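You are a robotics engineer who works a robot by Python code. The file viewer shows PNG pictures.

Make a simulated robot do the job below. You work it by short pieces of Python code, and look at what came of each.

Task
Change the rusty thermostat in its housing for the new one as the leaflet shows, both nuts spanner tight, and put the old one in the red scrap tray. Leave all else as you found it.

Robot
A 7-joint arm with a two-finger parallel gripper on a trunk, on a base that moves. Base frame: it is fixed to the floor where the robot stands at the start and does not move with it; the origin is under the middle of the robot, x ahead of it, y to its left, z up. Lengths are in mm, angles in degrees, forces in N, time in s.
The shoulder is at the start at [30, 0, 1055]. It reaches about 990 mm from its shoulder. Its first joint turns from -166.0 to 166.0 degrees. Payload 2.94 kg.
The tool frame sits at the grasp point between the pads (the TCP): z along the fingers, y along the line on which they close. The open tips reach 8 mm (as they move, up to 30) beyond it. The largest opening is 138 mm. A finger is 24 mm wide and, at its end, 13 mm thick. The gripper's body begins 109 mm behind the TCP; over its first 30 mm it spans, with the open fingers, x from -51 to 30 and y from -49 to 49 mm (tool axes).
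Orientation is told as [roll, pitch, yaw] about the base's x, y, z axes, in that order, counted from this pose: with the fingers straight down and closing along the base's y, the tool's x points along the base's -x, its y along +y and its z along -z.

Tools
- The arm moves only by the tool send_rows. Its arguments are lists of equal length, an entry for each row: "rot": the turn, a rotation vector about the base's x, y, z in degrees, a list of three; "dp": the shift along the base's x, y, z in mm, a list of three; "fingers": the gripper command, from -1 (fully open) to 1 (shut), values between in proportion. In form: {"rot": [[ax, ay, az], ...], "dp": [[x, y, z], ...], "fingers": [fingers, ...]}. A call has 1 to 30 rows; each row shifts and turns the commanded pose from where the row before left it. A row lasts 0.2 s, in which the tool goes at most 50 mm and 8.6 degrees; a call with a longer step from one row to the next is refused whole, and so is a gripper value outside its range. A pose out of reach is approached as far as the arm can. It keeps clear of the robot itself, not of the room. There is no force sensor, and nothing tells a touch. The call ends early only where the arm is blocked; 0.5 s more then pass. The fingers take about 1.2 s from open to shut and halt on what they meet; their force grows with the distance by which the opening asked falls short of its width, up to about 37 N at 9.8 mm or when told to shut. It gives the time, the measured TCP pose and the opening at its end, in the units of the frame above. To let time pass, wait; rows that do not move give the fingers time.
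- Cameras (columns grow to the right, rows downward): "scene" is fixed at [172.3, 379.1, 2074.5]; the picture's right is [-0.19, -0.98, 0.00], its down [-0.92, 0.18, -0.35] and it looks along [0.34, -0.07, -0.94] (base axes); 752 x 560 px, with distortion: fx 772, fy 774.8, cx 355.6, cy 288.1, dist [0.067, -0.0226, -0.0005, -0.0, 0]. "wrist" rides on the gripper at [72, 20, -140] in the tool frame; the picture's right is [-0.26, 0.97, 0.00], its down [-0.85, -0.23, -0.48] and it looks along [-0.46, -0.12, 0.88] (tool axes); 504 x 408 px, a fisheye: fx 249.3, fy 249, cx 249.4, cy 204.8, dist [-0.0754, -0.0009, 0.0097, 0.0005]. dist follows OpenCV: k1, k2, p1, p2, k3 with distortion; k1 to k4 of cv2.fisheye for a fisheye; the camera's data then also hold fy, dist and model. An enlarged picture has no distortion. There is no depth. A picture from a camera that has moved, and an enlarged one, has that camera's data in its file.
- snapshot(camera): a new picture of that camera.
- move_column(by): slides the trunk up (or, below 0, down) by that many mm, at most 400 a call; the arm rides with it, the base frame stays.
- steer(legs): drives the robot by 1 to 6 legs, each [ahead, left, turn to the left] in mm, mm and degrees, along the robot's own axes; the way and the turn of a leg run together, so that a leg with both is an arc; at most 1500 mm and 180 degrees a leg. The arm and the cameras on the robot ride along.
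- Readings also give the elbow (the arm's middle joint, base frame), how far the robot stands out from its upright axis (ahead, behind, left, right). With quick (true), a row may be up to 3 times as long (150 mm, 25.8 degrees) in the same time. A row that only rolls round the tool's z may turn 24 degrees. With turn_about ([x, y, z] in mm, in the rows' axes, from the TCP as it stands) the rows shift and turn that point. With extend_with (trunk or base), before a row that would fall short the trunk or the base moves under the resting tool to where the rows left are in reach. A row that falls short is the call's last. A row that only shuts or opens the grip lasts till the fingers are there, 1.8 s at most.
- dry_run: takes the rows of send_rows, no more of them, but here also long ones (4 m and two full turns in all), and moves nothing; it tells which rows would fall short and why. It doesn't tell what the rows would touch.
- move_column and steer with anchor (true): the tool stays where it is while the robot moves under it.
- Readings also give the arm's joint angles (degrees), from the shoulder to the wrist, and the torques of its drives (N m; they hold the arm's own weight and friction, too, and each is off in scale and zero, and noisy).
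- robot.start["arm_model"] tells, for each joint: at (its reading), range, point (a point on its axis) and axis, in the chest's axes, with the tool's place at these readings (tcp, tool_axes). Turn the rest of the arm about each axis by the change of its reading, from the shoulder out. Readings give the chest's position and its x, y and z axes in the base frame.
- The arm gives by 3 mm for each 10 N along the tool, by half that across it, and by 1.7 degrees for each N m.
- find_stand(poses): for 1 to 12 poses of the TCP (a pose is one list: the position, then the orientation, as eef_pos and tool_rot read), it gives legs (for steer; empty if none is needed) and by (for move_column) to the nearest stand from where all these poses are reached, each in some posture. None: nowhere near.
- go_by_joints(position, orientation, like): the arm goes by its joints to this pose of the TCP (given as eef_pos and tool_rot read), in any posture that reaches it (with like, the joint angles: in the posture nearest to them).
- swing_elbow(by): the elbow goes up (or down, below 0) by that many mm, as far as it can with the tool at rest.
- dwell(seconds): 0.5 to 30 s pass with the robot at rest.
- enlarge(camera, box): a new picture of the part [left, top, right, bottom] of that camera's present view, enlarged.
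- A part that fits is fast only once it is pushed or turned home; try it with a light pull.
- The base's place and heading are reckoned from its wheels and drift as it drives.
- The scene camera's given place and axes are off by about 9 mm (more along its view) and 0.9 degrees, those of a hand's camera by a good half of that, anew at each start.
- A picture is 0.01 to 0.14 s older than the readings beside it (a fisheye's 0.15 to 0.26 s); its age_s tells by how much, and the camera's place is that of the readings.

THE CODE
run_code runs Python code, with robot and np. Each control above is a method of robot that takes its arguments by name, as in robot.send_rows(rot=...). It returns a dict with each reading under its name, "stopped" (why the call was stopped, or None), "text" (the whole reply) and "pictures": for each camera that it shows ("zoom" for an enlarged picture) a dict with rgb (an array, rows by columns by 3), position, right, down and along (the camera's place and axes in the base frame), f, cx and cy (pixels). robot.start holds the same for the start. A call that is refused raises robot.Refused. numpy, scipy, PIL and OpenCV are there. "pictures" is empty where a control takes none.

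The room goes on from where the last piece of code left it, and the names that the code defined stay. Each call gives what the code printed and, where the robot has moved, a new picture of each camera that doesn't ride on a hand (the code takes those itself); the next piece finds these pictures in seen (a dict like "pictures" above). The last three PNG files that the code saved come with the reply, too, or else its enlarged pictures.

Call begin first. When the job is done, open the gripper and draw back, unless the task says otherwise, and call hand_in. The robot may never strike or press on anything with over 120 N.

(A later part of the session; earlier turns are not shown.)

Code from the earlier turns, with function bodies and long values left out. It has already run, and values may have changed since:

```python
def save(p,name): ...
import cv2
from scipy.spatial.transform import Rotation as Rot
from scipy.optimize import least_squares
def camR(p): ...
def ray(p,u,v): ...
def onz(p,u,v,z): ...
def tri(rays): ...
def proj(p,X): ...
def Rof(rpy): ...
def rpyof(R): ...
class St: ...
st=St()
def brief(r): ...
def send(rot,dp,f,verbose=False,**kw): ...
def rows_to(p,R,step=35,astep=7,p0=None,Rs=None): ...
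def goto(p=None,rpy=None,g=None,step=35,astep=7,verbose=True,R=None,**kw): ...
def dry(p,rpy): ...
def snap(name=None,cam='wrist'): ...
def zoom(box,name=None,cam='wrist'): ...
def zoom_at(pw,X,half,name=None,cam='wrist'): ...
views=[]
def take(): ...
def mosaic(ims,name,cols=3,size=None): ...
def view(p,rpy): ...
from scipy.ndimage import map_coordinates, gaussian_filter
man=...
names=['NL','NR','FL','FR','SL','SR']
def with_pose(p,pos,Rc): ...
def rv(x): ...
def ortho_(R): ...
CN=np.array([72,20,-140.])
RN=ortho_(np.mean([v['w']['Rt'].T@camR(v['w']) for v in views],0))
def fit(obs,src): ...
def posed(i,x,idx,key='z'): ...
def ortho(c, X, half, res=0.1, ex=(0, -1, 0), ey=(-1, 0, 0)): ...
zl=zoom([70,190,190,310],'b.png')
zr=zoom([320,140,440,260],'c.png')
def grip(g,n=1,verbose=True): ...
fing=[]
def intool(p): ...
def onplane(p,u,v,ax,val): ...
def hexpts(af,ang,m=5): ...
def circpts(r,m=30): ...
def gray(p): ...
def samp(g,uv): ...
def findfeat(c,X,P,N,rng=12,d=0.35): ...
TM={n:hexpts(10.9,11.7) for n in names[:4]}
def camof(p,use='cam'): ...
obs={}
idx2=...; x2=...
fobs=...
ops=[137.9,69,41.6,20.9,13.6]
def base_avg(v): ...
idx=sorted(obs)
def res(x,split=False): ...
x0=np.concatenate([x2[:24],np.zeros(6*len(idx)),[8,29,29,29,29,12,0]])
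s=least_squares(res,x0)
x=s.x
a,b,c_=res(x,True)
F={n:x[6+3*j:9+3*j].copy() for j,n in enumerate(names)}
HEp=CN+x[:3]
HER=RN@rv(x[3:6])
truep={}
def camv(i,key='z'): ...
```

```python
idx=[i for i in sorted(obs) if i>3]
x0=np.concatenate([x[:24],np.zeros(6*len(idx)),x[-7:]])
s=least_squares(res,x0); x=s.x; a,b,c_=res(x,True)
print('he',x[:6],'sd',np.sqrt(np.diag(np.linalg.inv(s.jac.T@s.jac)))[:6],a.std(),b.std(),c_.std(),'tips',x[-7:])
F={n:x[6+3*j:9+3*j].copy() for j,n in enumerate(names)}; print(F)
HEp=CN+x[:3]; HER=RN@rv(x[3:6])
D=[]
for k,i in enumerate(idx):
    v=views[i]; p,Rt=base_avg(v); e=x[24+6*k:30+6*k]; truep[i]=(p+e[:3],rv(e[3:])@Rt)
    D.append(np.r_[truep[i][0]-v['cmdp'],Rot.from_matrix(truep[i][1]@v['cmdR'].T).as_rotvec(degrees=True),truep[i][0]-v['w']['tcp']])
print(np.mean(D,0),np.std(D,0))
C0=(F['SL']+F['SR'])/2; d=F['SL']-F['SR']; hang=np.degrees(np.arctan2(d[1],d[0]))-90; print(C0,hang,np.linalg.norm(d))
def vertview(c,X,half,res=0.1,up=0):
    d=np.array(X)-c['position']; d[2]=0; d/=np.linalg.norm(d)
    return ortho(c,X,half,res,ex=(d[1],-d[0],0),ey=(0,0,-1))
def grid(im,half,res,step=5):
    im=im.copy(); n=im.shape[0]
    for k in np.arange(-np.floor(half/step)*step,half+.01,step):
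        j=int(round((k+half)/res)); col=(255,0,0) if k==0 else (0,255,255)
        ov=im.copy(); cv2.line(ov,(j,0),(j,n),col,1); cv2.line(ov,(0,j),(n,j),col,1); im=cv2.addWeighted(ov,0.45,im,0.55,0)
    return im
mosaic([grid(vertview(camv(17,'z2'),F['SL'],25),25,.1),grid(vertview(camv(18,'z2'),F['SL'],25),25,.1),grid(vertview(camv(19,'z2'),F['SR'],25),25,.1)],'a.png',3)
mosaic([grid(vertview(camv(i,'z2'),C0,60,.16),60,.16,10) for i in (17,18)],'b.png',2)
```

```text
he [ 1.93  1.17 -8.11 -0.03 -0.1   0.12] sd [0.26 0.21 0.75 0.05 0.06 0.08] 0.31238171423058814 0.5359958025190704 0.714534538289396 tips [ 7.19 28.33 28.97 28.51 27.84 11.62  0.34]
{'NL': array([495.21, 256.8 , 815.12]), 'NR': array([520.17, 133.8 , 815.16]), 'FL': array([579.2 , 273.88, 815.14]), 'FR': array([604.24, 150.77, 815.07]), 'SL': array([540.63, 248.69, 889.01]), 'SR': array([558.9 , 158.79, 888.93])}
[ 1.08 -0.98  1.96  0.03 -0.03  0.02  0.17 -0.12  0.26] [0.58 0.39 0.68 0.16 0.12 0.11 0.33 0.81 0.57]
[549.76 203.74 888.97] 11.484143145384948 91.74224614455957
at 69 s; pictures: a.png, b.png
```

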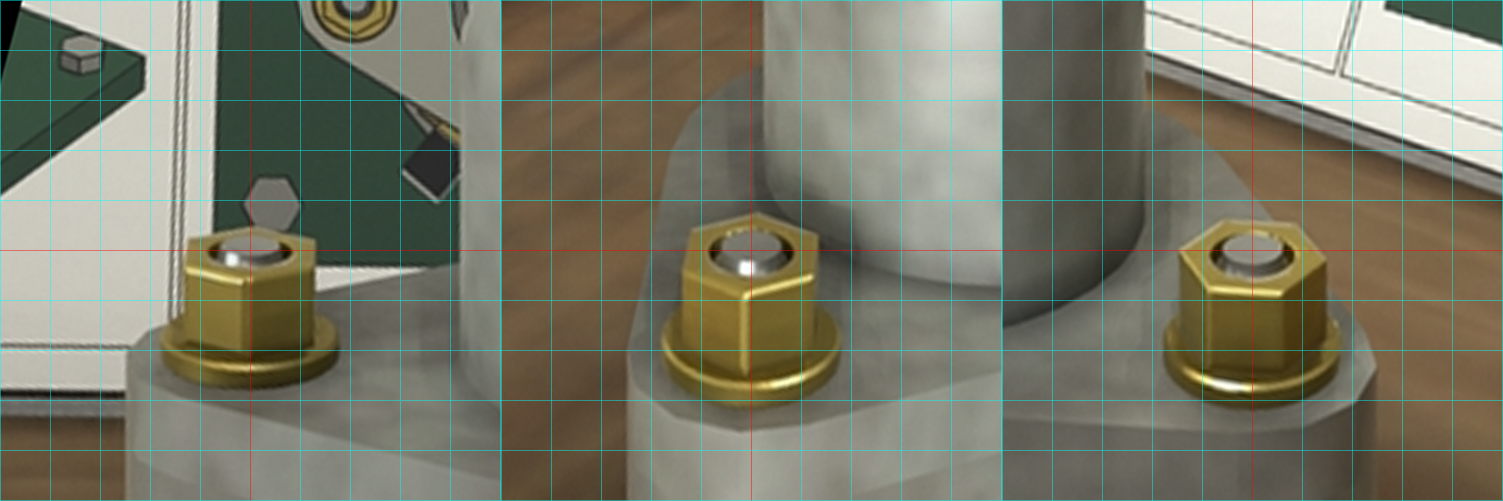

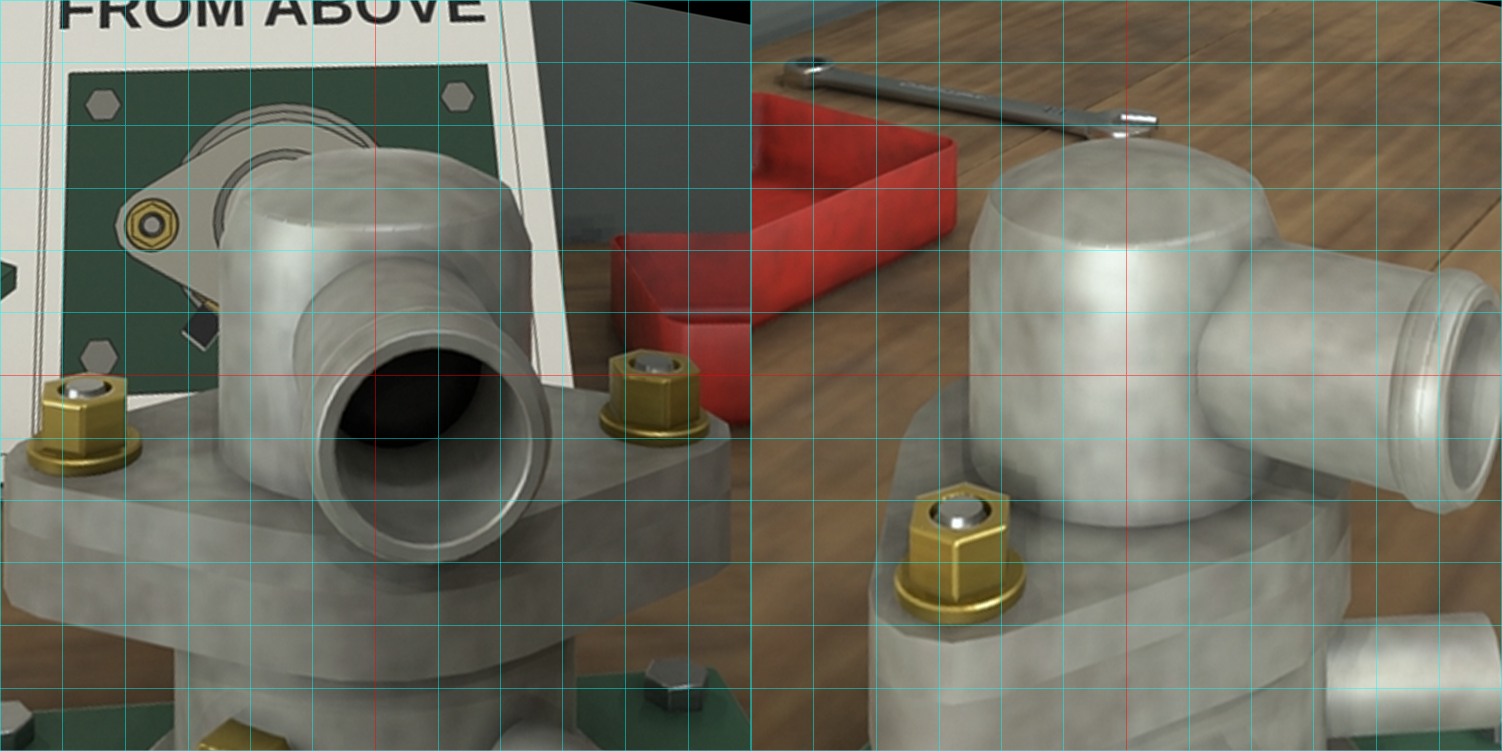

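```python
F0={k:v.copy() for k,v in F.items()}; C00=C0.copy(); hang0=hang
goto([340,110,1090],[0,0,0])
r=robot.steer(legs=[[0,70,0],[225,0,0]]); st.last=r; print(r['text'])
r=robot.dwell(seconds=1); st.last=r
st.p=np.array(r['eef_pos'],float); st.R=Rof(r['tool_rot'])
w=snap('a.png')
dry([882,-78,831],[0,0,-165])
```

```text
t 71.4 pos [337.7, 112.7, 1092.1] rot [0.2, 0.1, 0.2] open 138.0 stopped None
   q [-26.2, -8.9, -5.6, 112.6, -0.8, 76.2, 20.7] tau [0.66, -6.57, 0.41, -8.49, -0.02, 0.08, 0.08]
t: 74.2
eef_pos: [562.1, 182.9, 1093.5]
tool_rot: [0.0, 0.2, 0.5]
opening: 138.0
joint angles: [-26.0, -8.7, -5.6, 112.4, -0.8, 76.5, 20.6]
joint torques: [-0.22, -7.06, 0.35, -8.01, 0.07, -0.01, 0.05]
elbow: [238.6, 58.8, 1414.5]
trunk travel left (down, up): [-275.0, 179.0]
robot x, y, heading: [224.3, 71.1, 0.5]
stands out: [389.0, 283.0, 283.0, 283.0]
chest position: [223.8, 70.3, 1053.5]
chest axes: [[1.0, 0.0068, -0.0001], [-0.0068, 1.0, 0.0], [0.0001, 0.0, 1.0]]
every row is in reach
at 75 s; pictures: scene, a.png
```

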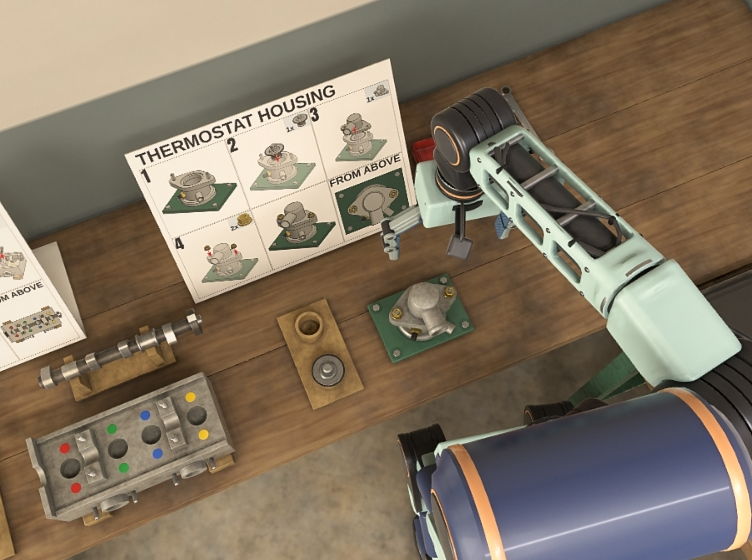

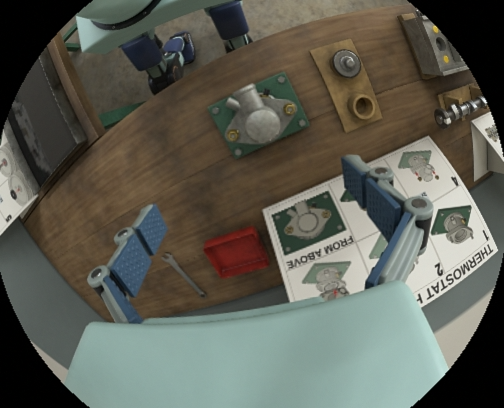

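```python
def settle(t=0.5):
    st.last=robot.dwell(seconds=t); return st.last
def readpose(w):
    Rt=camR(w)@RN.T; p=w['position']-Rt@CN
    return (p+w['tcp'])/2, ortho_(Rt+w['Rt'])
def cam(p,pose=None):
    t,Rt=pose if pose is not None else (st.p,st.R)
    return with_pose(p,t+Rt@HEp,Rt@HER)
def predcam(pose=None): return cam(views[0]['w'],pose)
def zat(X,half,name=None,pose=None):
    return zoom_at(predcam(pose),X,half,name)
rl=[]
for p,rpy in [([570,200,1000],[0,0,0]),([580,215,970],[0,0,-50]),([560,160,970],[0,0,-110]),([570,180,990],[0,0,-20])]:
    goto(p,rpy,verbose=False); settle()
    zz=zat([550,204,850],85); pose=readpose(zz); c=cam(zz,pose)
    o={}
    for n in names:
        uv,sc=findfeat(c,F[n],*TM[n],rng=22,d=0.3)
        if sc>0.6: o[n]=uv
        print(n,uv-proj(c,F[n])[0],round(sc,2),end='; ')
    print(st.last['joint angles'])
    rl.append((zz,pose,o,st.p.copy(),st.R.copy()))
mosaic([a[0]['rgb'] for a in rl],'a.png',2)
```

```text
NL [-0.16 -3.84] 0.74; NR [-0.18 -2.36] 0.65; FL [ 0.51 -3.45] 0.7; FR [ 0.54 -2.31] 0.66; SL [ 0.26 -3.99] 0.81; SR [ 0.29 -2.85] 0.85; [-26.5, -2.4, -3.9, 122.0, -0.5, 60.4, 23.2]
NL [-2.41 -1.72] 0.77; NR [-1.04 -0.64] 0.53; FL [-1.83 -2.63] 0.74; FR [-0.59 -1.33] 0.66; SL [-2.97 -2.1 ] 0.85; SR [-1.32 -1.29] 0.89; [-26.4, 2.5, -2.7, 122.3, 0.1, 55.4, 73.8]
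NL [-3.43  0.84] 0.79; NR [-2.37  0.21] 0.62; FL [-4.33  0.28] 0.73; FR [-2.97 -0.55] 0.65; SL [-4.83  0.3 ] 0.95; SR [-3.44 -0.26] 0.9; [-21.6, -3.6, -5.3, 128.8, -0.4, 54.8, 126.9]
NL [-0.16 -3.18] 0.76; NR [ 0.18 -1.33] 0.65; FL [ 0.95 -3.04] 0.72; FR [ 1.01 -1.4 ] 0.64; SL [ 0.4  -3.53] 0.83; SR [ 0.46 -1.81] 0.84; [-25.0, -2.9, -5.8, 124.4, -0.3, 58.3, 40.0]
at 86 s; pictures: scene, a.png
```

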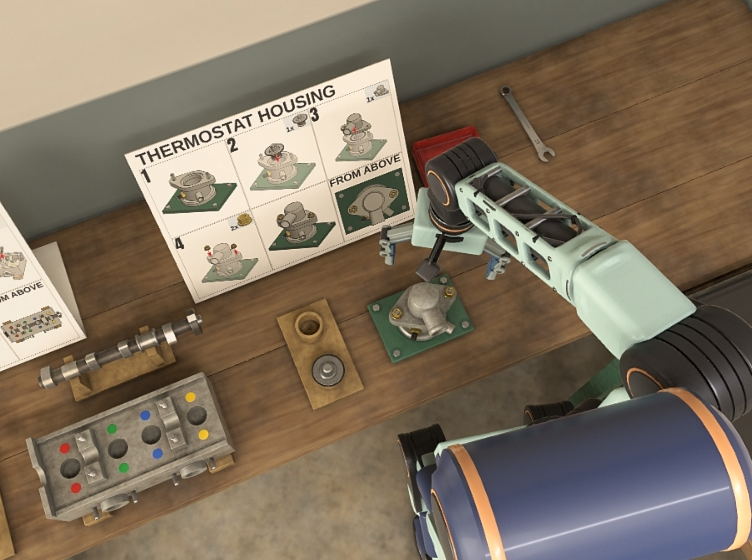

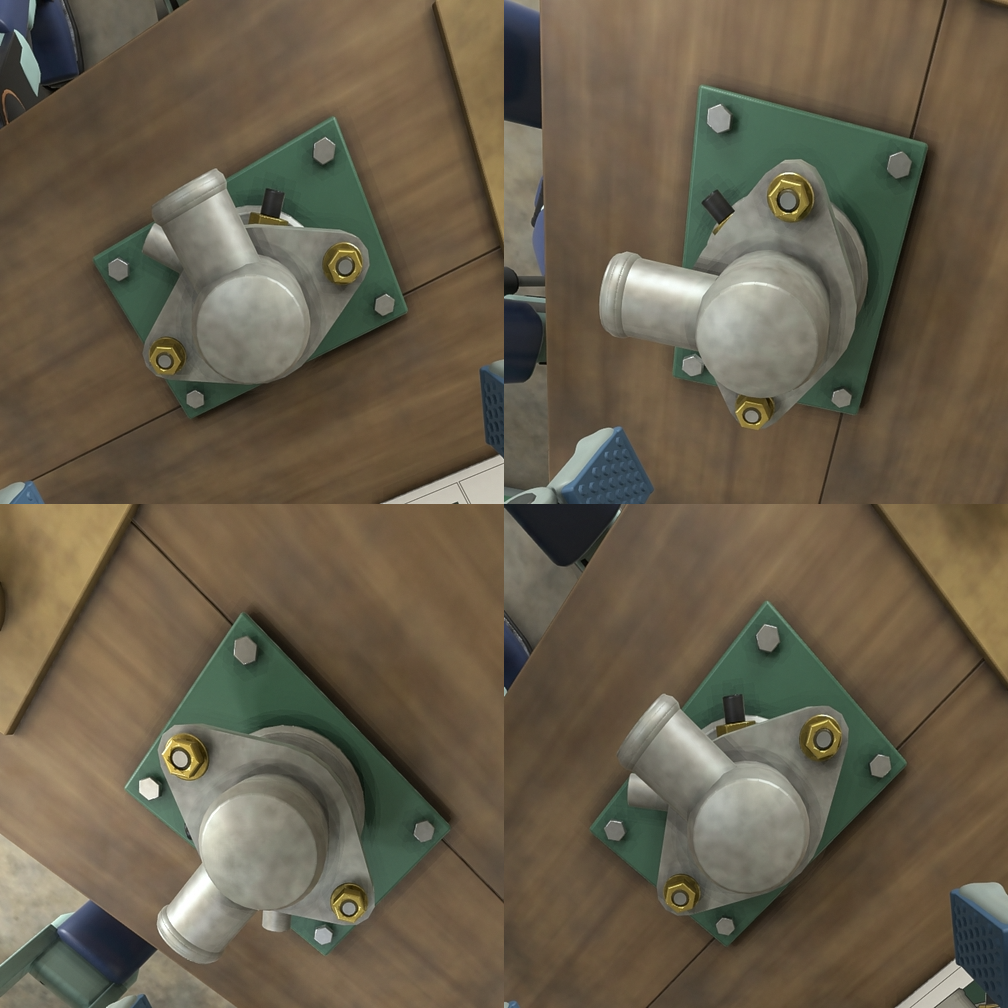

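```python
def res2(y):
    out=[]
    Rh=rv([0,0,y[3]])
    for k,(zz,pose,o,_,_) in enumerate(rl):
        e=y[4+6*k:10+6*k]; c=cam(zz,(pose[0]+e[:3],rv(e[3:])@pose[1]))
        for n,uv in o.items(): out+=list((proj(c,C00+y[:3]+Rh@(F0[n]-C00))[0]-uv)/0.2)
        out+=list(e[:3]/0.5)+list(e[3:]/0.1)
    return np.array(out)
s=least_squares(res2,np.zeros(4+6*len(rl))); y=s.x; print(y[:4],y[4:].reshape(-1,6),s.fun.std())
F={n:C00+y[:3]+rv([0,0,y[3]])@(F0[n]-C00) for n in names}; C0=C00+y[:3]; hang=hang0+y[3]
TM.update({n:hexpts(10.9,hang) for n in names[:4]})
D=np.array([np.r_[rl[k][1][0]+y[4+6*k:7+6*k]-rl[k][3],Rot.from_matrix(rv(y[7+6*k:10+6*k])@rl[k][1][1]@rl[k][4].T).as_rotvec(degrees=True)] for k in range(len(rl))]); print(D)
st.p=st.p+D[:,:3].mean(0); st.R=rv(D[:,3:].mean(0))@st.R
print(F,C0,hang)
def locate(use=None,half=85,rng=8,X=None,sp=0.8,sr=0.12,thr=0.55,verbose=True,prior='mix',pics=None):
    use=use or names
    if pics is None: pics=[zat(C0-[0,0,35] if X is None else X,half)]
    zz=pics[0]; rp=readpose(zz)
    pose=rp if prior=='read' else ((rp[0]+st.p)/2,ortho_(rp[1]+st.R))
    o=[]
    for pz in pics:
        c=cam(pz,pose)
        for n in use:
            u=proj(c,F[n])[0]
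            if u.min()<5 or u.max()>499: continue
            uv,sc=findfeat(c,F[n],*TM[n],rng=int(rng*max(1,pz['f']/700)),d=0.3)
            if sc>thr: o.append((pz,n,uv))
    def rs(e):
        P=(pose[0]+e[:3],rv(e[3:])@pose[1])
        return np.array([q for pz,n,uv in o for q in (proj(cam(pz,P),F[n])[0]-uv)/0.3]+list(e[:3]/sp)+list(e[3:]/sr))
    s=least_squares(rs,np.zeros(6),loss='soft_l1',f_scale=2); e=s.x
    P=(pose[0]+e[:3],rv(e[3:])@pose[1])
    if verbose: print('loc',[n for _,n,_ in o],'px',np.round(np.abs(s.fun[:-6]*0.3).max(),2) if o else None,'true-cmd',P[0]-st.p,Rot.from_matrix(P[1]@st.R.T).as_rotvec(degrees=True))
    return P,zz
# test of small steps
P,zz=locate()
for d in ([0.3,0,0],[0.3,0,0],[-0.3,0,0],[0,0.3,0],[0,0.3,0],[0,-0.5,0],[0,0,-1],[1,0,0]):
    send([[0,0,0]],[d],[st.g]); settle(); P1,zz=locate(verbose=False); print(d,P1[0]-P[0],P1[0]-st.p); P=P1
```

```text
[-1.14  0.64  0.22  0.27] [[ 0.13  0.15  0.38 -0.   -0.06  0.03]
 [-0.08  0.37 -0.02 -0.08  0.04 -0.03]
 [ 0.15 -0.43 -0.05  0.03 -0.06  0.01]
 [-0.2  -0.09 -0.32 -0.05  0.03 -0.02]] 0.3420077361307153
[[ 0.14  0.95  0.63 -0.25 -0.12 -0.01]
 [ 1.26  0.22 -0.64 -0.12  0.13  0.24]
 [ 0.52  0.08  0.61  0.07 -0.03 -0.06]
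 [ 0.1   0.77  0.09  0.1  -0.2  -0.17]]
{'NL': array([493.82, 257.19, 815.33]), 'NR': array([519.36, 134.3 , 815.38]), 'FL': array([577.73, 274.66, 815.35]), 'FR': array([603.35, 151.66, 815.28]), 'SL': array([539.28, 249.29, 889.23]), 'SR': array([557.97, 159.47, 889.15])} [548.63 204.38 889.19] 11.753916167226945
loc ['NL', 'NR', 'FL', 'FR', 'SL', 'SR'] px 0.1 true-cmd [-0.36  0.38 -0.05] [ 0.12 -0.11 -0.15]
[0.3, 0, 0] [-0.02 -0.03 -0.03] [-0.68  0.35 -0.08]
[0.3, 0, 0] [ 1.15 -1.13 -0.52] [ 0.17 -0.77 -0.6 ]
[-0.3, 0, 0] [-0.04  0.01 -0.  ] [ 0.43 -0.77 -0.6 ]
[0, 0.3, 0] [-0.99  0.25 -0.91] [-0.56 -0.82 -1.51]
[0, 0.3, 0] [ 0.04 -0.07 -0.06] [-0.52 -1.19 -1.58]
[0, -0.5, 0] [-0.05  0.06  0.04] [-0.57 -0.63 -1.54]
[0, 0, -1] [-0.97  0.12 -1.07] [-1.54 -0.52 -1.6 ]
[1, 0, 0] [ 2.04 -0.35  1.14] [-0.5  -0.87 -0.47]
at 93 s; pictures: scene, 180_zoom.png, 183_zoom.png, 186_zoom.png
```

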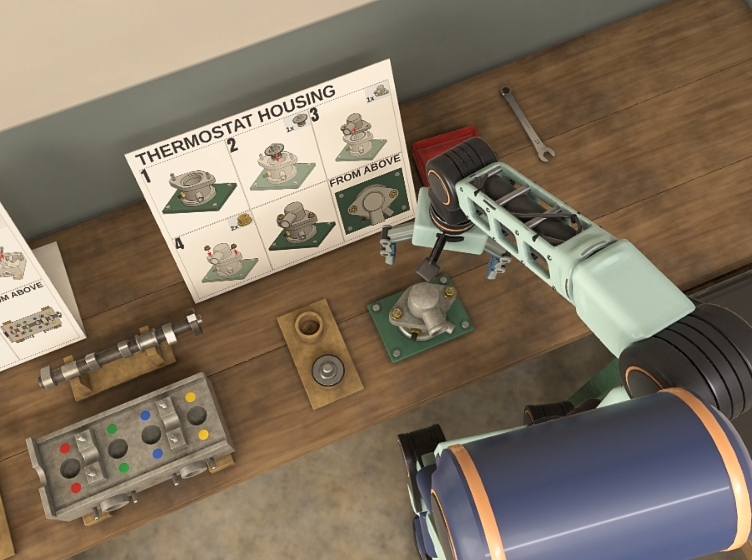

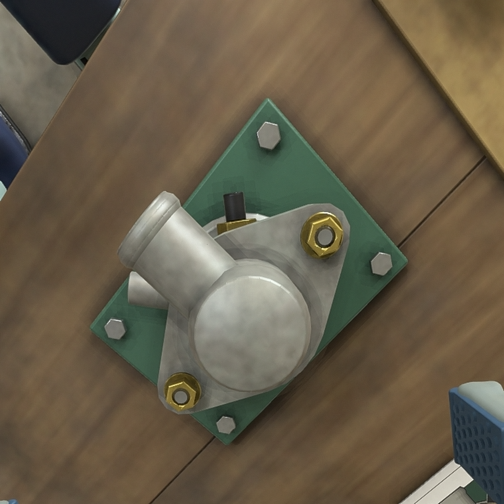

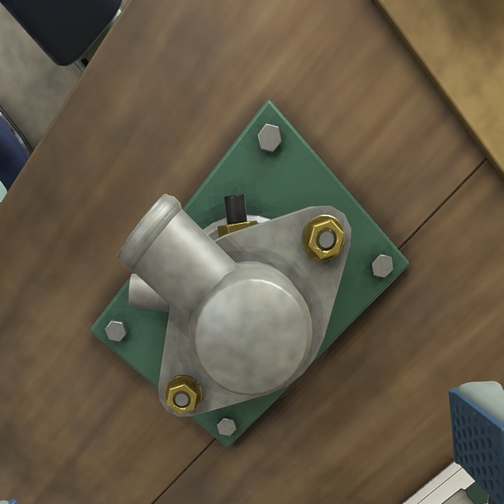

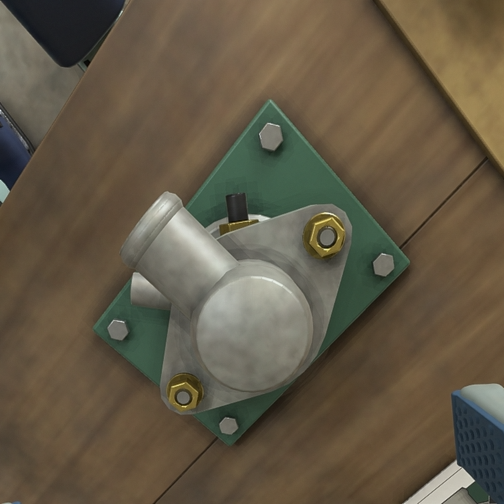

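```python
def err_at(P,X):
    # how far the tool-fixed point now at X is from where the command would put it
    loc=P[1].T@(X-P[0]); return X-(st.p+st.R@loc)
def test(steps,wait=0.5):
    for d in steps:
        send([[0,0,0]],[d],[st.g]); settle(wait); P,zz=locate(verbose=False,sp=3,sr=0.6)
        print(d,'err',err_at(P,C0),'rot',Rot.from_matrix(P[1]@st.R.T).as_rotvec(degrees=True),'read',np.array(st.last['eef_pos'])-st.p,st.last['joint angles'],st.last['t'])
test([[0.4,0,0]]*8+[[0,0,0]]*2+[[0,0.4,0]]*6+[[0,0,-2]]*4)
save(seen['scene'],'a.png')
```

```text
[0.4, 0, 0] err [-0.71 -0.61 -0.46] rot [ 0.15 -0.17 -0.23] read [-1.   -1.8  -0.67] [-24.8, -2.7, -5.9, 124.5, -0.3, 58.0, 39.7] 94.0
[0.4, 0, 0] err [-1.1  -0.6  -0.48] rot [ 0.14 -0.16 -0.23] read [-1.4  -1.8  -0.67] [-24.8, -2.7, -5.9, 124.5, -0.3, 58.0, 39.7] 94.8
[0.4, 0, 0] err [-0.65 -1.83 -0.51] rot [ 0.15 -0.14 -0.22] read [-1.7  -2.4  -2.07] [-24.7, -2.7, -6.0, 124.4, -0.3, 58.0, 39.5] 95.7
[0.4, 0, 0] err [-0.87 -0.79 -1.55] rot [ 0.14 -0.13 -0.23] read [-1.   -0.4  -2.17] [-24.8, -2.5, -5.9, 124.4, -0.3, 57.9, 39.6] 96.6
[0.4, 0, 0] err [-0.25 -0.96 -0.56] rot [ 0.15 -0.14 -0.23] read [-1.3  -1.5  -0.47] [-24.7, -2.4, -6.0, 124.2, -0.3, 58.0, 39.5] 97.7
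[0.4, 0, 0] err [-0.64 -0.97 -0.59] rot [ 0.15 -0.13 -0.23] read [-1.7  -1.6  -0.47] [-24.7, -2.4, -6.0, 124.2, -0.3, 58.0, 39.5] 98.5
[0.4, 0, 0] err [-0.11 -1.17 -0.65] rot [ 0.14 -0.14 -0.23] read [-0.5  -0.8   0.23] [-24.7, -2.3, -6.0, 124.1, -0.2, 58.0, 39.4] 99.5
[0.4, 0, 0] err [ 0.47 -1.37 -0.65] rot [ 0.14 -0.13 -0.23] read [ 0.7  -2.3  -1.37] [-24.6, -2.2, -6.1, 123.9, -0.2, 58.1, 39.3] 100.5
[0, 0, 0] err [ 0.46 -1.31 -0.58] rot [ 0.14 -0.15 -0.24] read [ 0.7  -2.2  -1.27] [-24.6, -2.2, -6.1, 123.9, -0.2, 58.1, 39.3] 101.3
[0, 0, 0] err [ 0.47 -1.33 -0.61] rot [ 0.15 -0.16 -0.24] read [ 0.7  -2.2  -1.27] [-24.6, -2.2, -6.1, 123.9, -0.2, 58.1, 39.3] 102.1
[0, 0.4, 0] err [ 0.63 -0.71 -1.72] rot [ 0.11 -0.11 -0.24] read [-0.5  -1.   -3.07] [-24.7, -2.0, -6.0, 123.9, -0.2, 57.9, 39.5] 103.1
[0, 0.4, 0] err [ 0.64 -1.15 -1.61] rot [ 0.13 -0.13 -0.23] read [-0.5  -1.4  -2.97] [-24.7, -2.0, -6.0, 123.9, -0.2, 57.9, 39.5] 103.9
[0, 0.4, 0] err [-0.19 -0.36 -1.57] rot [ 0.12 -0.15 -0.23] read [-0.5  -0.   -1.97] [-24.8, -2.1, -5.8, 124.0, -0.2, 57.9, 39.7] 104.8
[0, 0.4, 0] err [-0.17 -0.79 -1.59] rot [ 0.15 -0.14 -0.23] read [-0.5  -0.4  -2.07] [-24.8, -2.1, -5.9, 124.0, -0.2, 57.9, 39.7] 105.6
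[0, 0.4, 0] err [ 0.04 -0.2  -0.68] rot [ 0.13 -0.12 -0.22] read [-1.4  -1.   -0.87] [-24.9, -2.1, -5.8, 123.8, -0.2, 58.1, 39.9] 106.6
[0, 0.4, 0] err [ 0.05 -0.6  -0.65] rot [ 0.12 -0.12 -0.22] read [-1.3  -1.4  -0.87] [-24.9, -2.1, -5.8, 123.8, -0.2, 58.1, 39.8] 107.4
[0, 0, -2] err [ 0.09 -0.57 -1.72] rot [ 0.13 -0.16 -0.23] read [-0.    0.2  -1.47] [-24.8, -1.8, -5.8, 124.1, -0.2, 57.5, 39.8] 108.4
[0, 0, -2] err [-0.07 -1.58 -1.69] rot [ 0.13 -0.12 -0.23] read [-0.9  -1.7  -2.27] [-24.7, -1.7, -5.8, 124.4, -0.2, 57.2, 39.7] 109.6
[0, 0, -2] err [-0.05 -1.57 -1.11] rot [ 0.13 -0.12 -0.22] read [-1.1  -1.   -0.97] [-24.7, -1.6, -5.8, 124.5, -0.2, 56.9, 39.6] 110.6
[0, 0, -2] err [-0.08 -1.6  -1.13] rot [ 0.14 -0.13 -0.22] read [ 0.1  -1.1  -2.47] [-24.7, -1.5, -5.8, 124.7, -0.1, 56.6, 39.6] 111.5
at 112 s; pictures: scene, a.png
```

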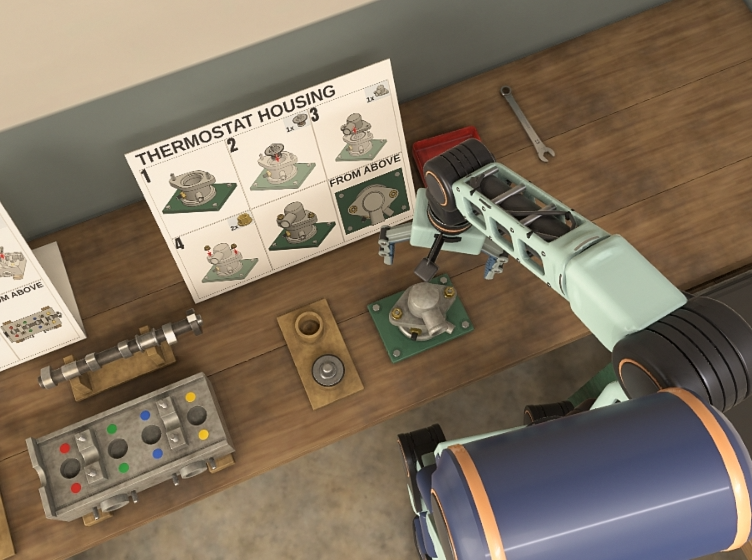

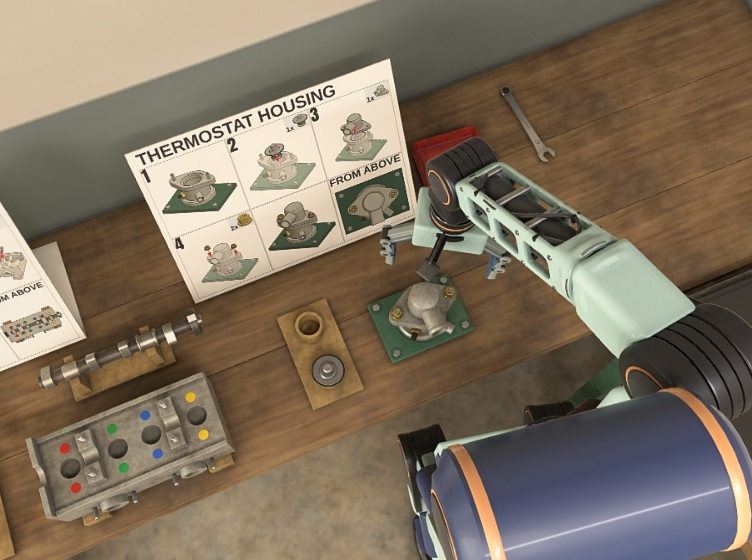

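```python
def look(p,rpy,X,half,name=None):
    r=goto(p,rpy,verbose=False)
    if r['stopped']: raise Exception('stopped')
    settle(); zz=zat(X,half,name); rp=readpose(zz)
    pose=((2*rp[0]+st.p)/3,ortho_(rp[1]+st.R))
    c=cam(zz,pose); c['pose']=pose
    print(np.round(st.p,1),rpy,'read-cmd',rp[0]-st.p,st.last['joint angles'])
    return c
goto([650,20,1020],[0,0,-80],verbose=False)
SPc=np.array([897,-73,805.])
sp=[look([860,-85,960],[0,0,-165],SPc,100)]
sp.append(look([860,-60,930],[0,0,-100],SPc,100))
mosaic([c['rgb'] for c in sp],'a.png',2)
```

```text
[860. -85. 960.] [0, 0, -165] read-cmd [ 0.69 -0.15 -0.81] [-2.1, 48.1, -34.3, 60.4, 25.3, 78.0, 137.7]
[860. -60. 930.] [0, 0, -100] read-cmd [ 0.16 -0.64 -0.83] [1.3, 45.8, -21.0, 65.6, 15.7, 71.0, 79.3]
at 120 s; pictures: scene, a.png
```

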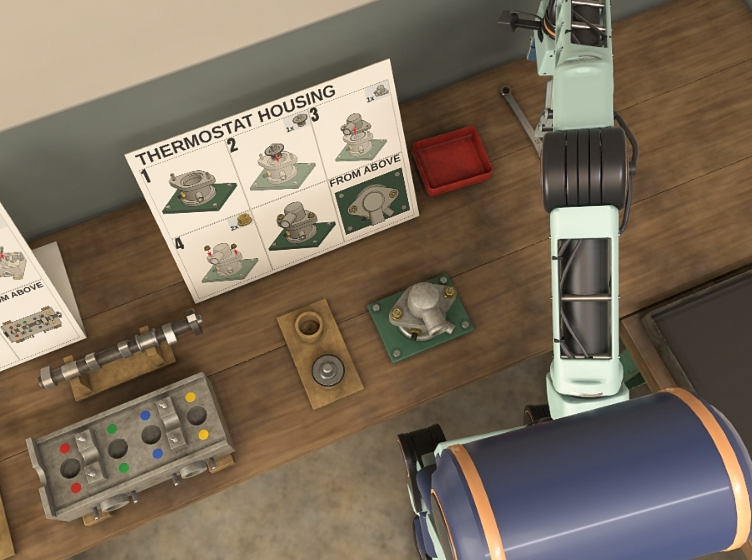

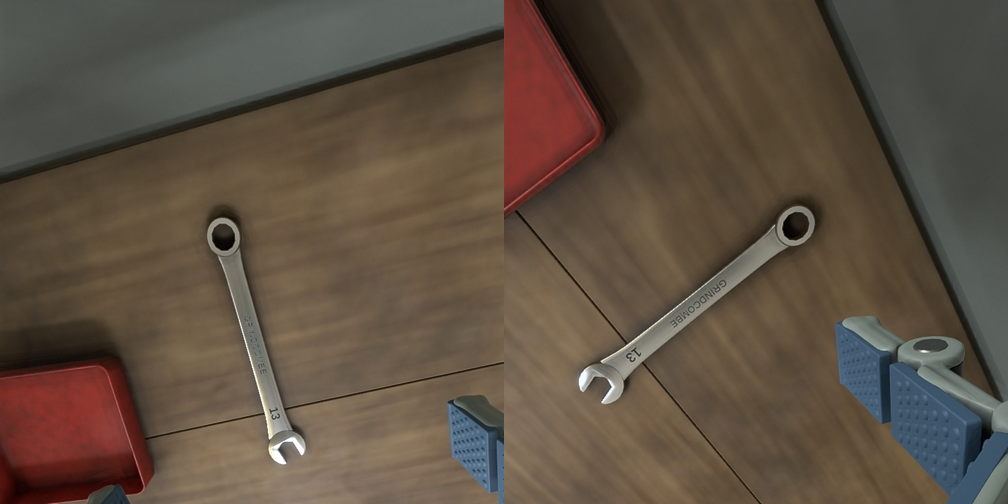

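```python
ring,e=tri([ray(sp[0],223.5,234.5),ray(sp[1],796-504,225.5)]); print(ring,e)
print(tri([ray(sp[0],273.5,413),ray(sp[1],633-504,355)]))
print(tri([ray(sp[0],286,444),ray(sp[1],604-504,380)]))
sp.append(look([875,-75,880],[0,0,-165],ring,40))
sp.append(cam(zat(SPc,90),sp[-1]['pose']))
goto([860,-75,930],[0,0,-110],verbose=False)
sp.append(look([870,-90,880],[0,-25,-80],SPc,110))
sp.append(cam(zat(ring,40,pose=sp[-1]['pose']),sp[-1]['pose']))
mosaic([c['rgb'] for c in sp[2:]],'a.png',2)
```

```text
[952.71 -48.86 807.06] [np.float64(0.3621431028006629), np.float64(0.36214310280110473)]
(array([836.84, -77.77, 807.3 ]), [np.float64(0.45294916281104164), np.float64(0.4529491628110543)])
(array([809.98, -86.95, 802.44]), [np.float64(0.0646884886022085), np.float64(0.06468848860204936)])
[875. -75. 880.] [0, 0, -165] read-cmd [ 0.22 -0.2  -1.1 ] [-2.5, 54.3, -32.4, 62.5, 27.6, 70.0, 137.7]
[870. -90. 880.] [0, -25, -80] read-cmd [ 0.04 -0.75 -0.61] [-12.0, 48.6, -28.5, 76.6, -3.6, 51.3, 76.1]
at 127 s; pictures: scene, a.png
```

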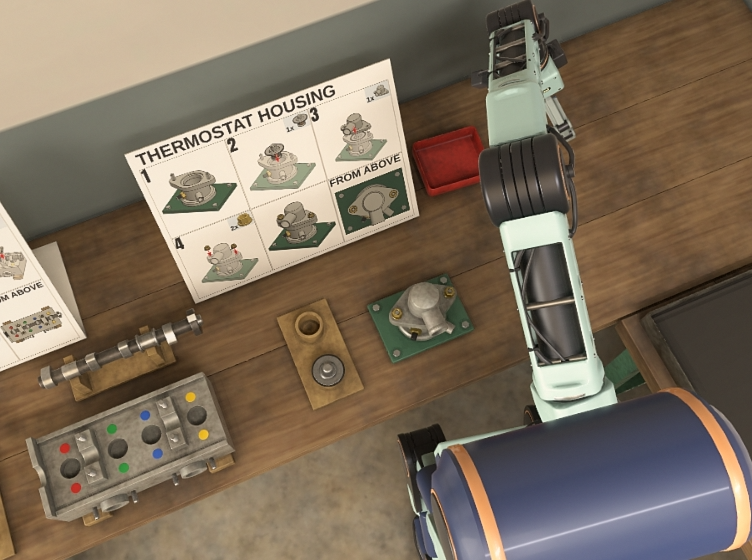

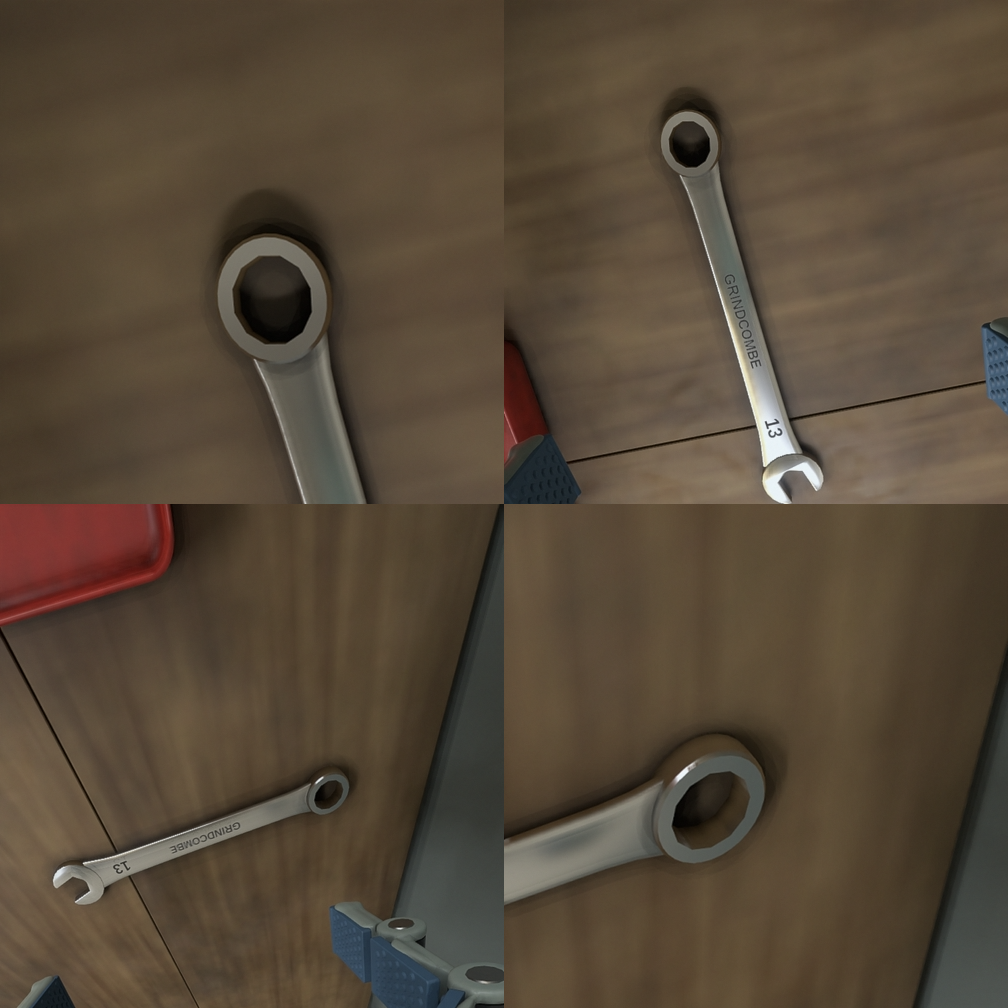

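```python
ring,e=tri([ray(sp[0],223.5,234.5),ray(sp[1],796-504,225.5),ray(sp[2],272,300),ray(sp[5],714-504,809-504)]); print(ring,e)
ang=14.0
ea=np.array([np.cos(np.radians(ang)),np.sin(np.radians(ang)),0]); eb=np.array([-ea[1],ea[0],0])
mid=ring-ea*72
ims=[]
for i in (3,4,1):
    im=ortho(sp[i],[mid[0],mid[1],804],90,0.125,ex=ea,ey=-eb); im=grid(im,90,0.125,10); ims.append(im[560:880])
mosaic(ims,'a.png',1)
mosaic([grid(ortho(sp[i],ring,15,0.05,ex=ea,ey=-eb),15,.05,5) for i in (2,5)],'b.png',2)
# bench height from wood texture agreement
for zt in np.arange(793,806,1.0):
    sc=[]
    for X in ([850,-110,zt],[860,-40,zt],[835,-55,zt]):
        I=[ortho(sp[i],X,14,0.4).astype(float).mean(2) for i in (3,4)]
        I=[gaussian_filter(i,1)-gaussian_filter(i,6) for i in I]; sc.append(np.corrcoef(I[0].ravel(),I[1].ravel())[0,1])
    I=[ortho(sp[i],[*(ring-ea*75)[:2],zt+4],4,0.2).astype(float).mean(2) for i in (3,4)]
    I=[gaussian_filter(i,1)-gaussian_filter(i,5) for i in I]
    print(zt,np.round(sc,2),'text',zt+4,round(np.corrcoef(I[0].ravel(),I[1].ravel())[0,1],2))
```

```text
[952.27 -48.74 808.92] [np.float64(0.6922517646839483), np.float64(0.3109562435587578), np.float64(0.7852764072687558), np.float64(0.4527168753964865)]
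793.0 [-0.43  0.25 -0.33] text 797.0 -0.23
794.0 [-0.36  0.31 -0.32] text 798.0 -0.22
795.0 [-0.26  0.38 -0.29] text 799.0 0.15
796.0 [-0.11  0.45 -0.24] text 800.0 -0.09
797.0 [ 0.07  0.52 -0.14] text 801.0 -0.04
798.0 [ 0.28  0.59 -0.01] text 802.0 0.22
799.0 [0.5  0.65 0.16] text 803.0 -0.04
800.0 [0.71 0.7  0.35] text 804.0 -0.24
801.0 [0.87 0.73 0.55] text 805.0 -0.14
802.0 [0.97 0.74 0.76] text 806.0 0.28
803.0 [0.98 0.71 0.94] text 807.0 -0.02
804.0 [0.9  0.67 0.9 ] text 808.0 -0.11
805.0 [0.74 0.61 0.6 ] text 809.0 -0.03
at 127 s; pictures: a.png, b.png
```

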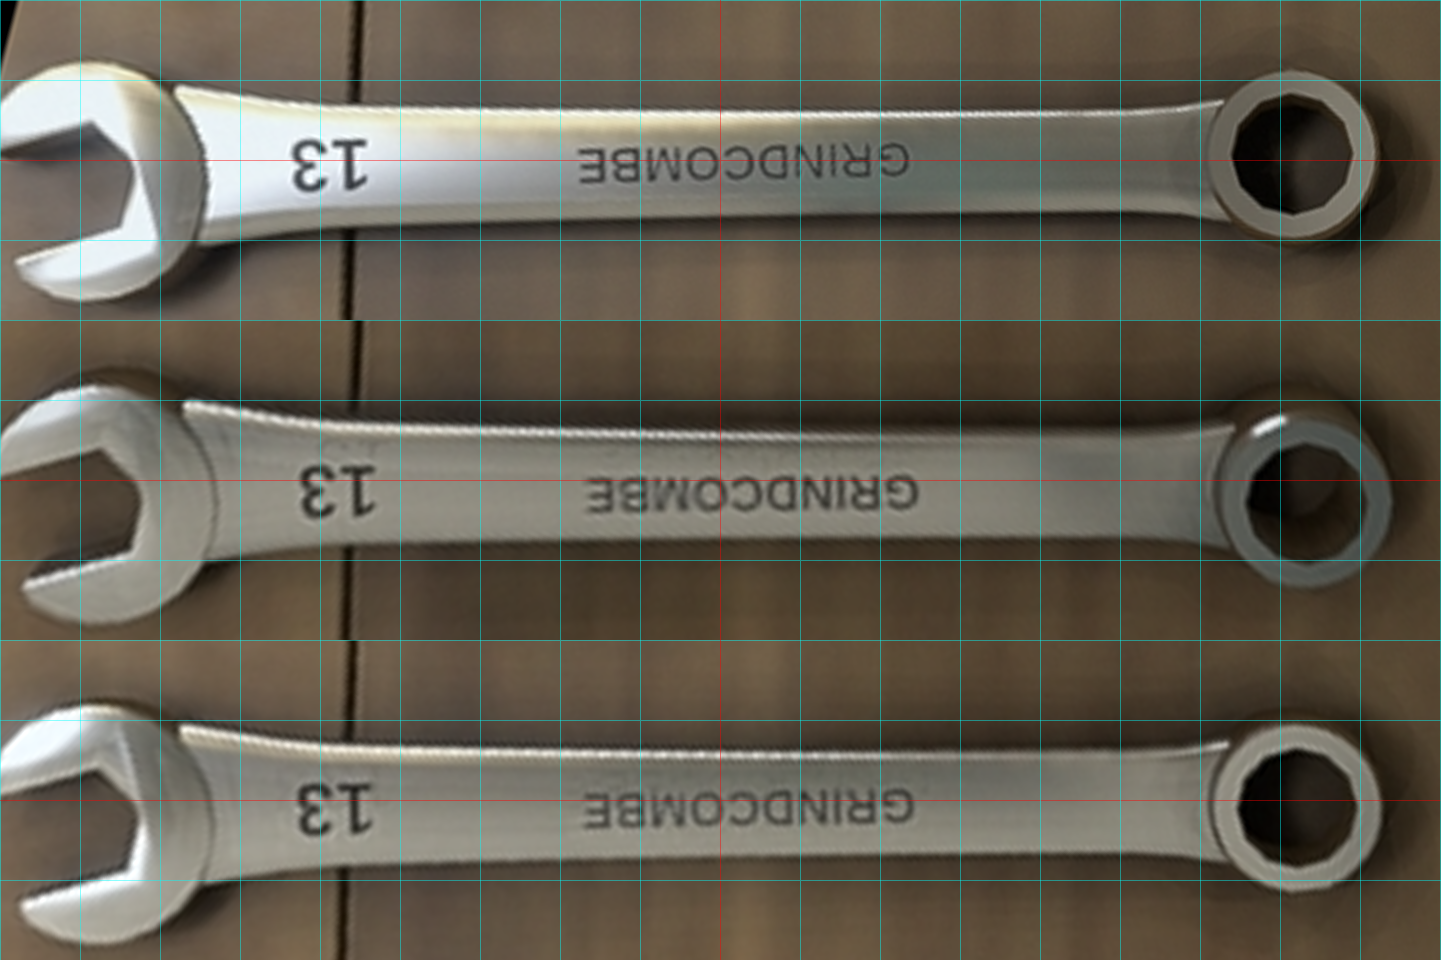

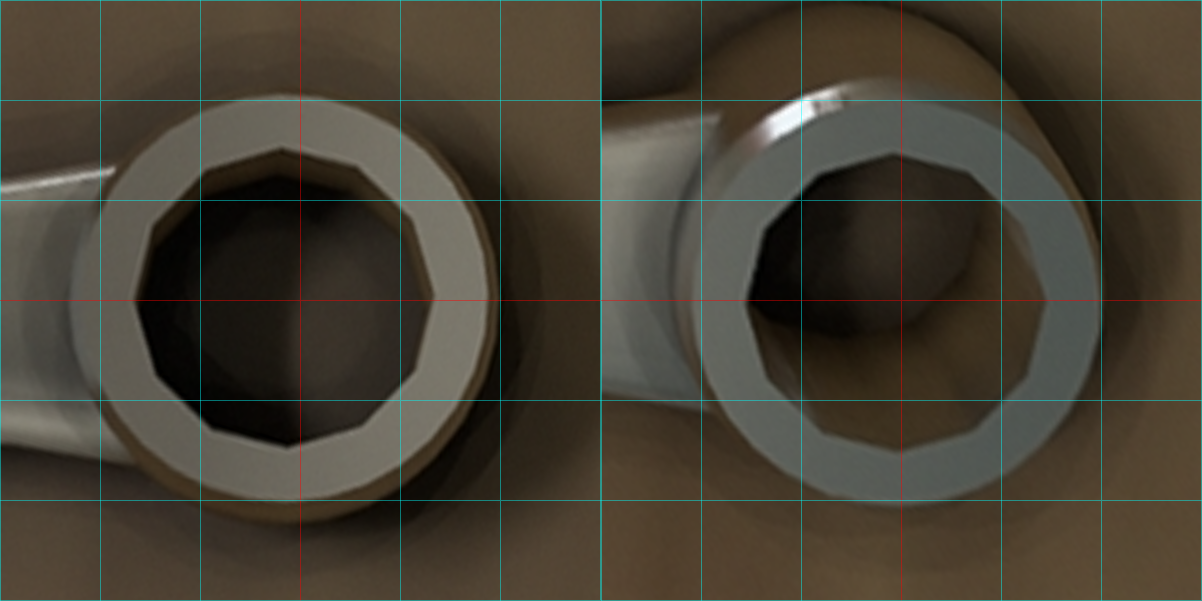

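```python
goto([860,-75,920],[0,0,-60],verbose=False)
gp=ring-ea*46; print(gp)
sp.append(look([gp[0],gp[1],880],[0,0,15],SPc-ea*20,105))
def show_sp(c,z,name=None):
    return grid(ortho(c,[mid[0],mid[1],z],92,0.125,ex=ea,ey=-eb),92,0.125,10)[576:896]
mosaic([show_sp(sp[i],807) for i in (3,4,6)],'a.png',1)
for zt in np.arange(798,806,1.0):
    sc=[]
    for i,j in ((3,6),(4,6)):
      for X in ([850,-110,zt],[835,-55,zt]):
        I=[ortho(sp[k],X,14,0.4).astype(float).mean(2) for k in (i,j)]
        I=[gaussian_filter(i_,1)-gaussian_filter(i_,6) for i_ in I]; sc.append(np.corrcoef(I[0].ravel(),I[1].ravel())[0,1])
    print(zt,np.round(sc,2))
print(mid)
```

```text
[907.64 -59.86 808.92]
[907.6 -59.9 880. ] [0, 0, 15] read-cmd [-0.94 -1.79 -0.02] [13.4, 57.0, 3.8, 50.2, -3.3, 73.2, -24.6]
798.0 [-0.32 -0.09  0.52  0.64]
799.0 [0.07 0.23 0.83 0.81]
800.0 [0.64 0.67 0.98 0.82]
801.0 [0.97 0.94 0.92 0.67]
802.0 [0.81 0.84 0.69 0.47]
803.0 [0.3  0.48 0.35 0.36]
804.0 [-0.13  0.14  0.03  0.28]
805.0 [-0.3  -0.02 -0.19  0.09]
[882.41 -66.15 808.92]
at 132 s; pictures: scene, a.png
```

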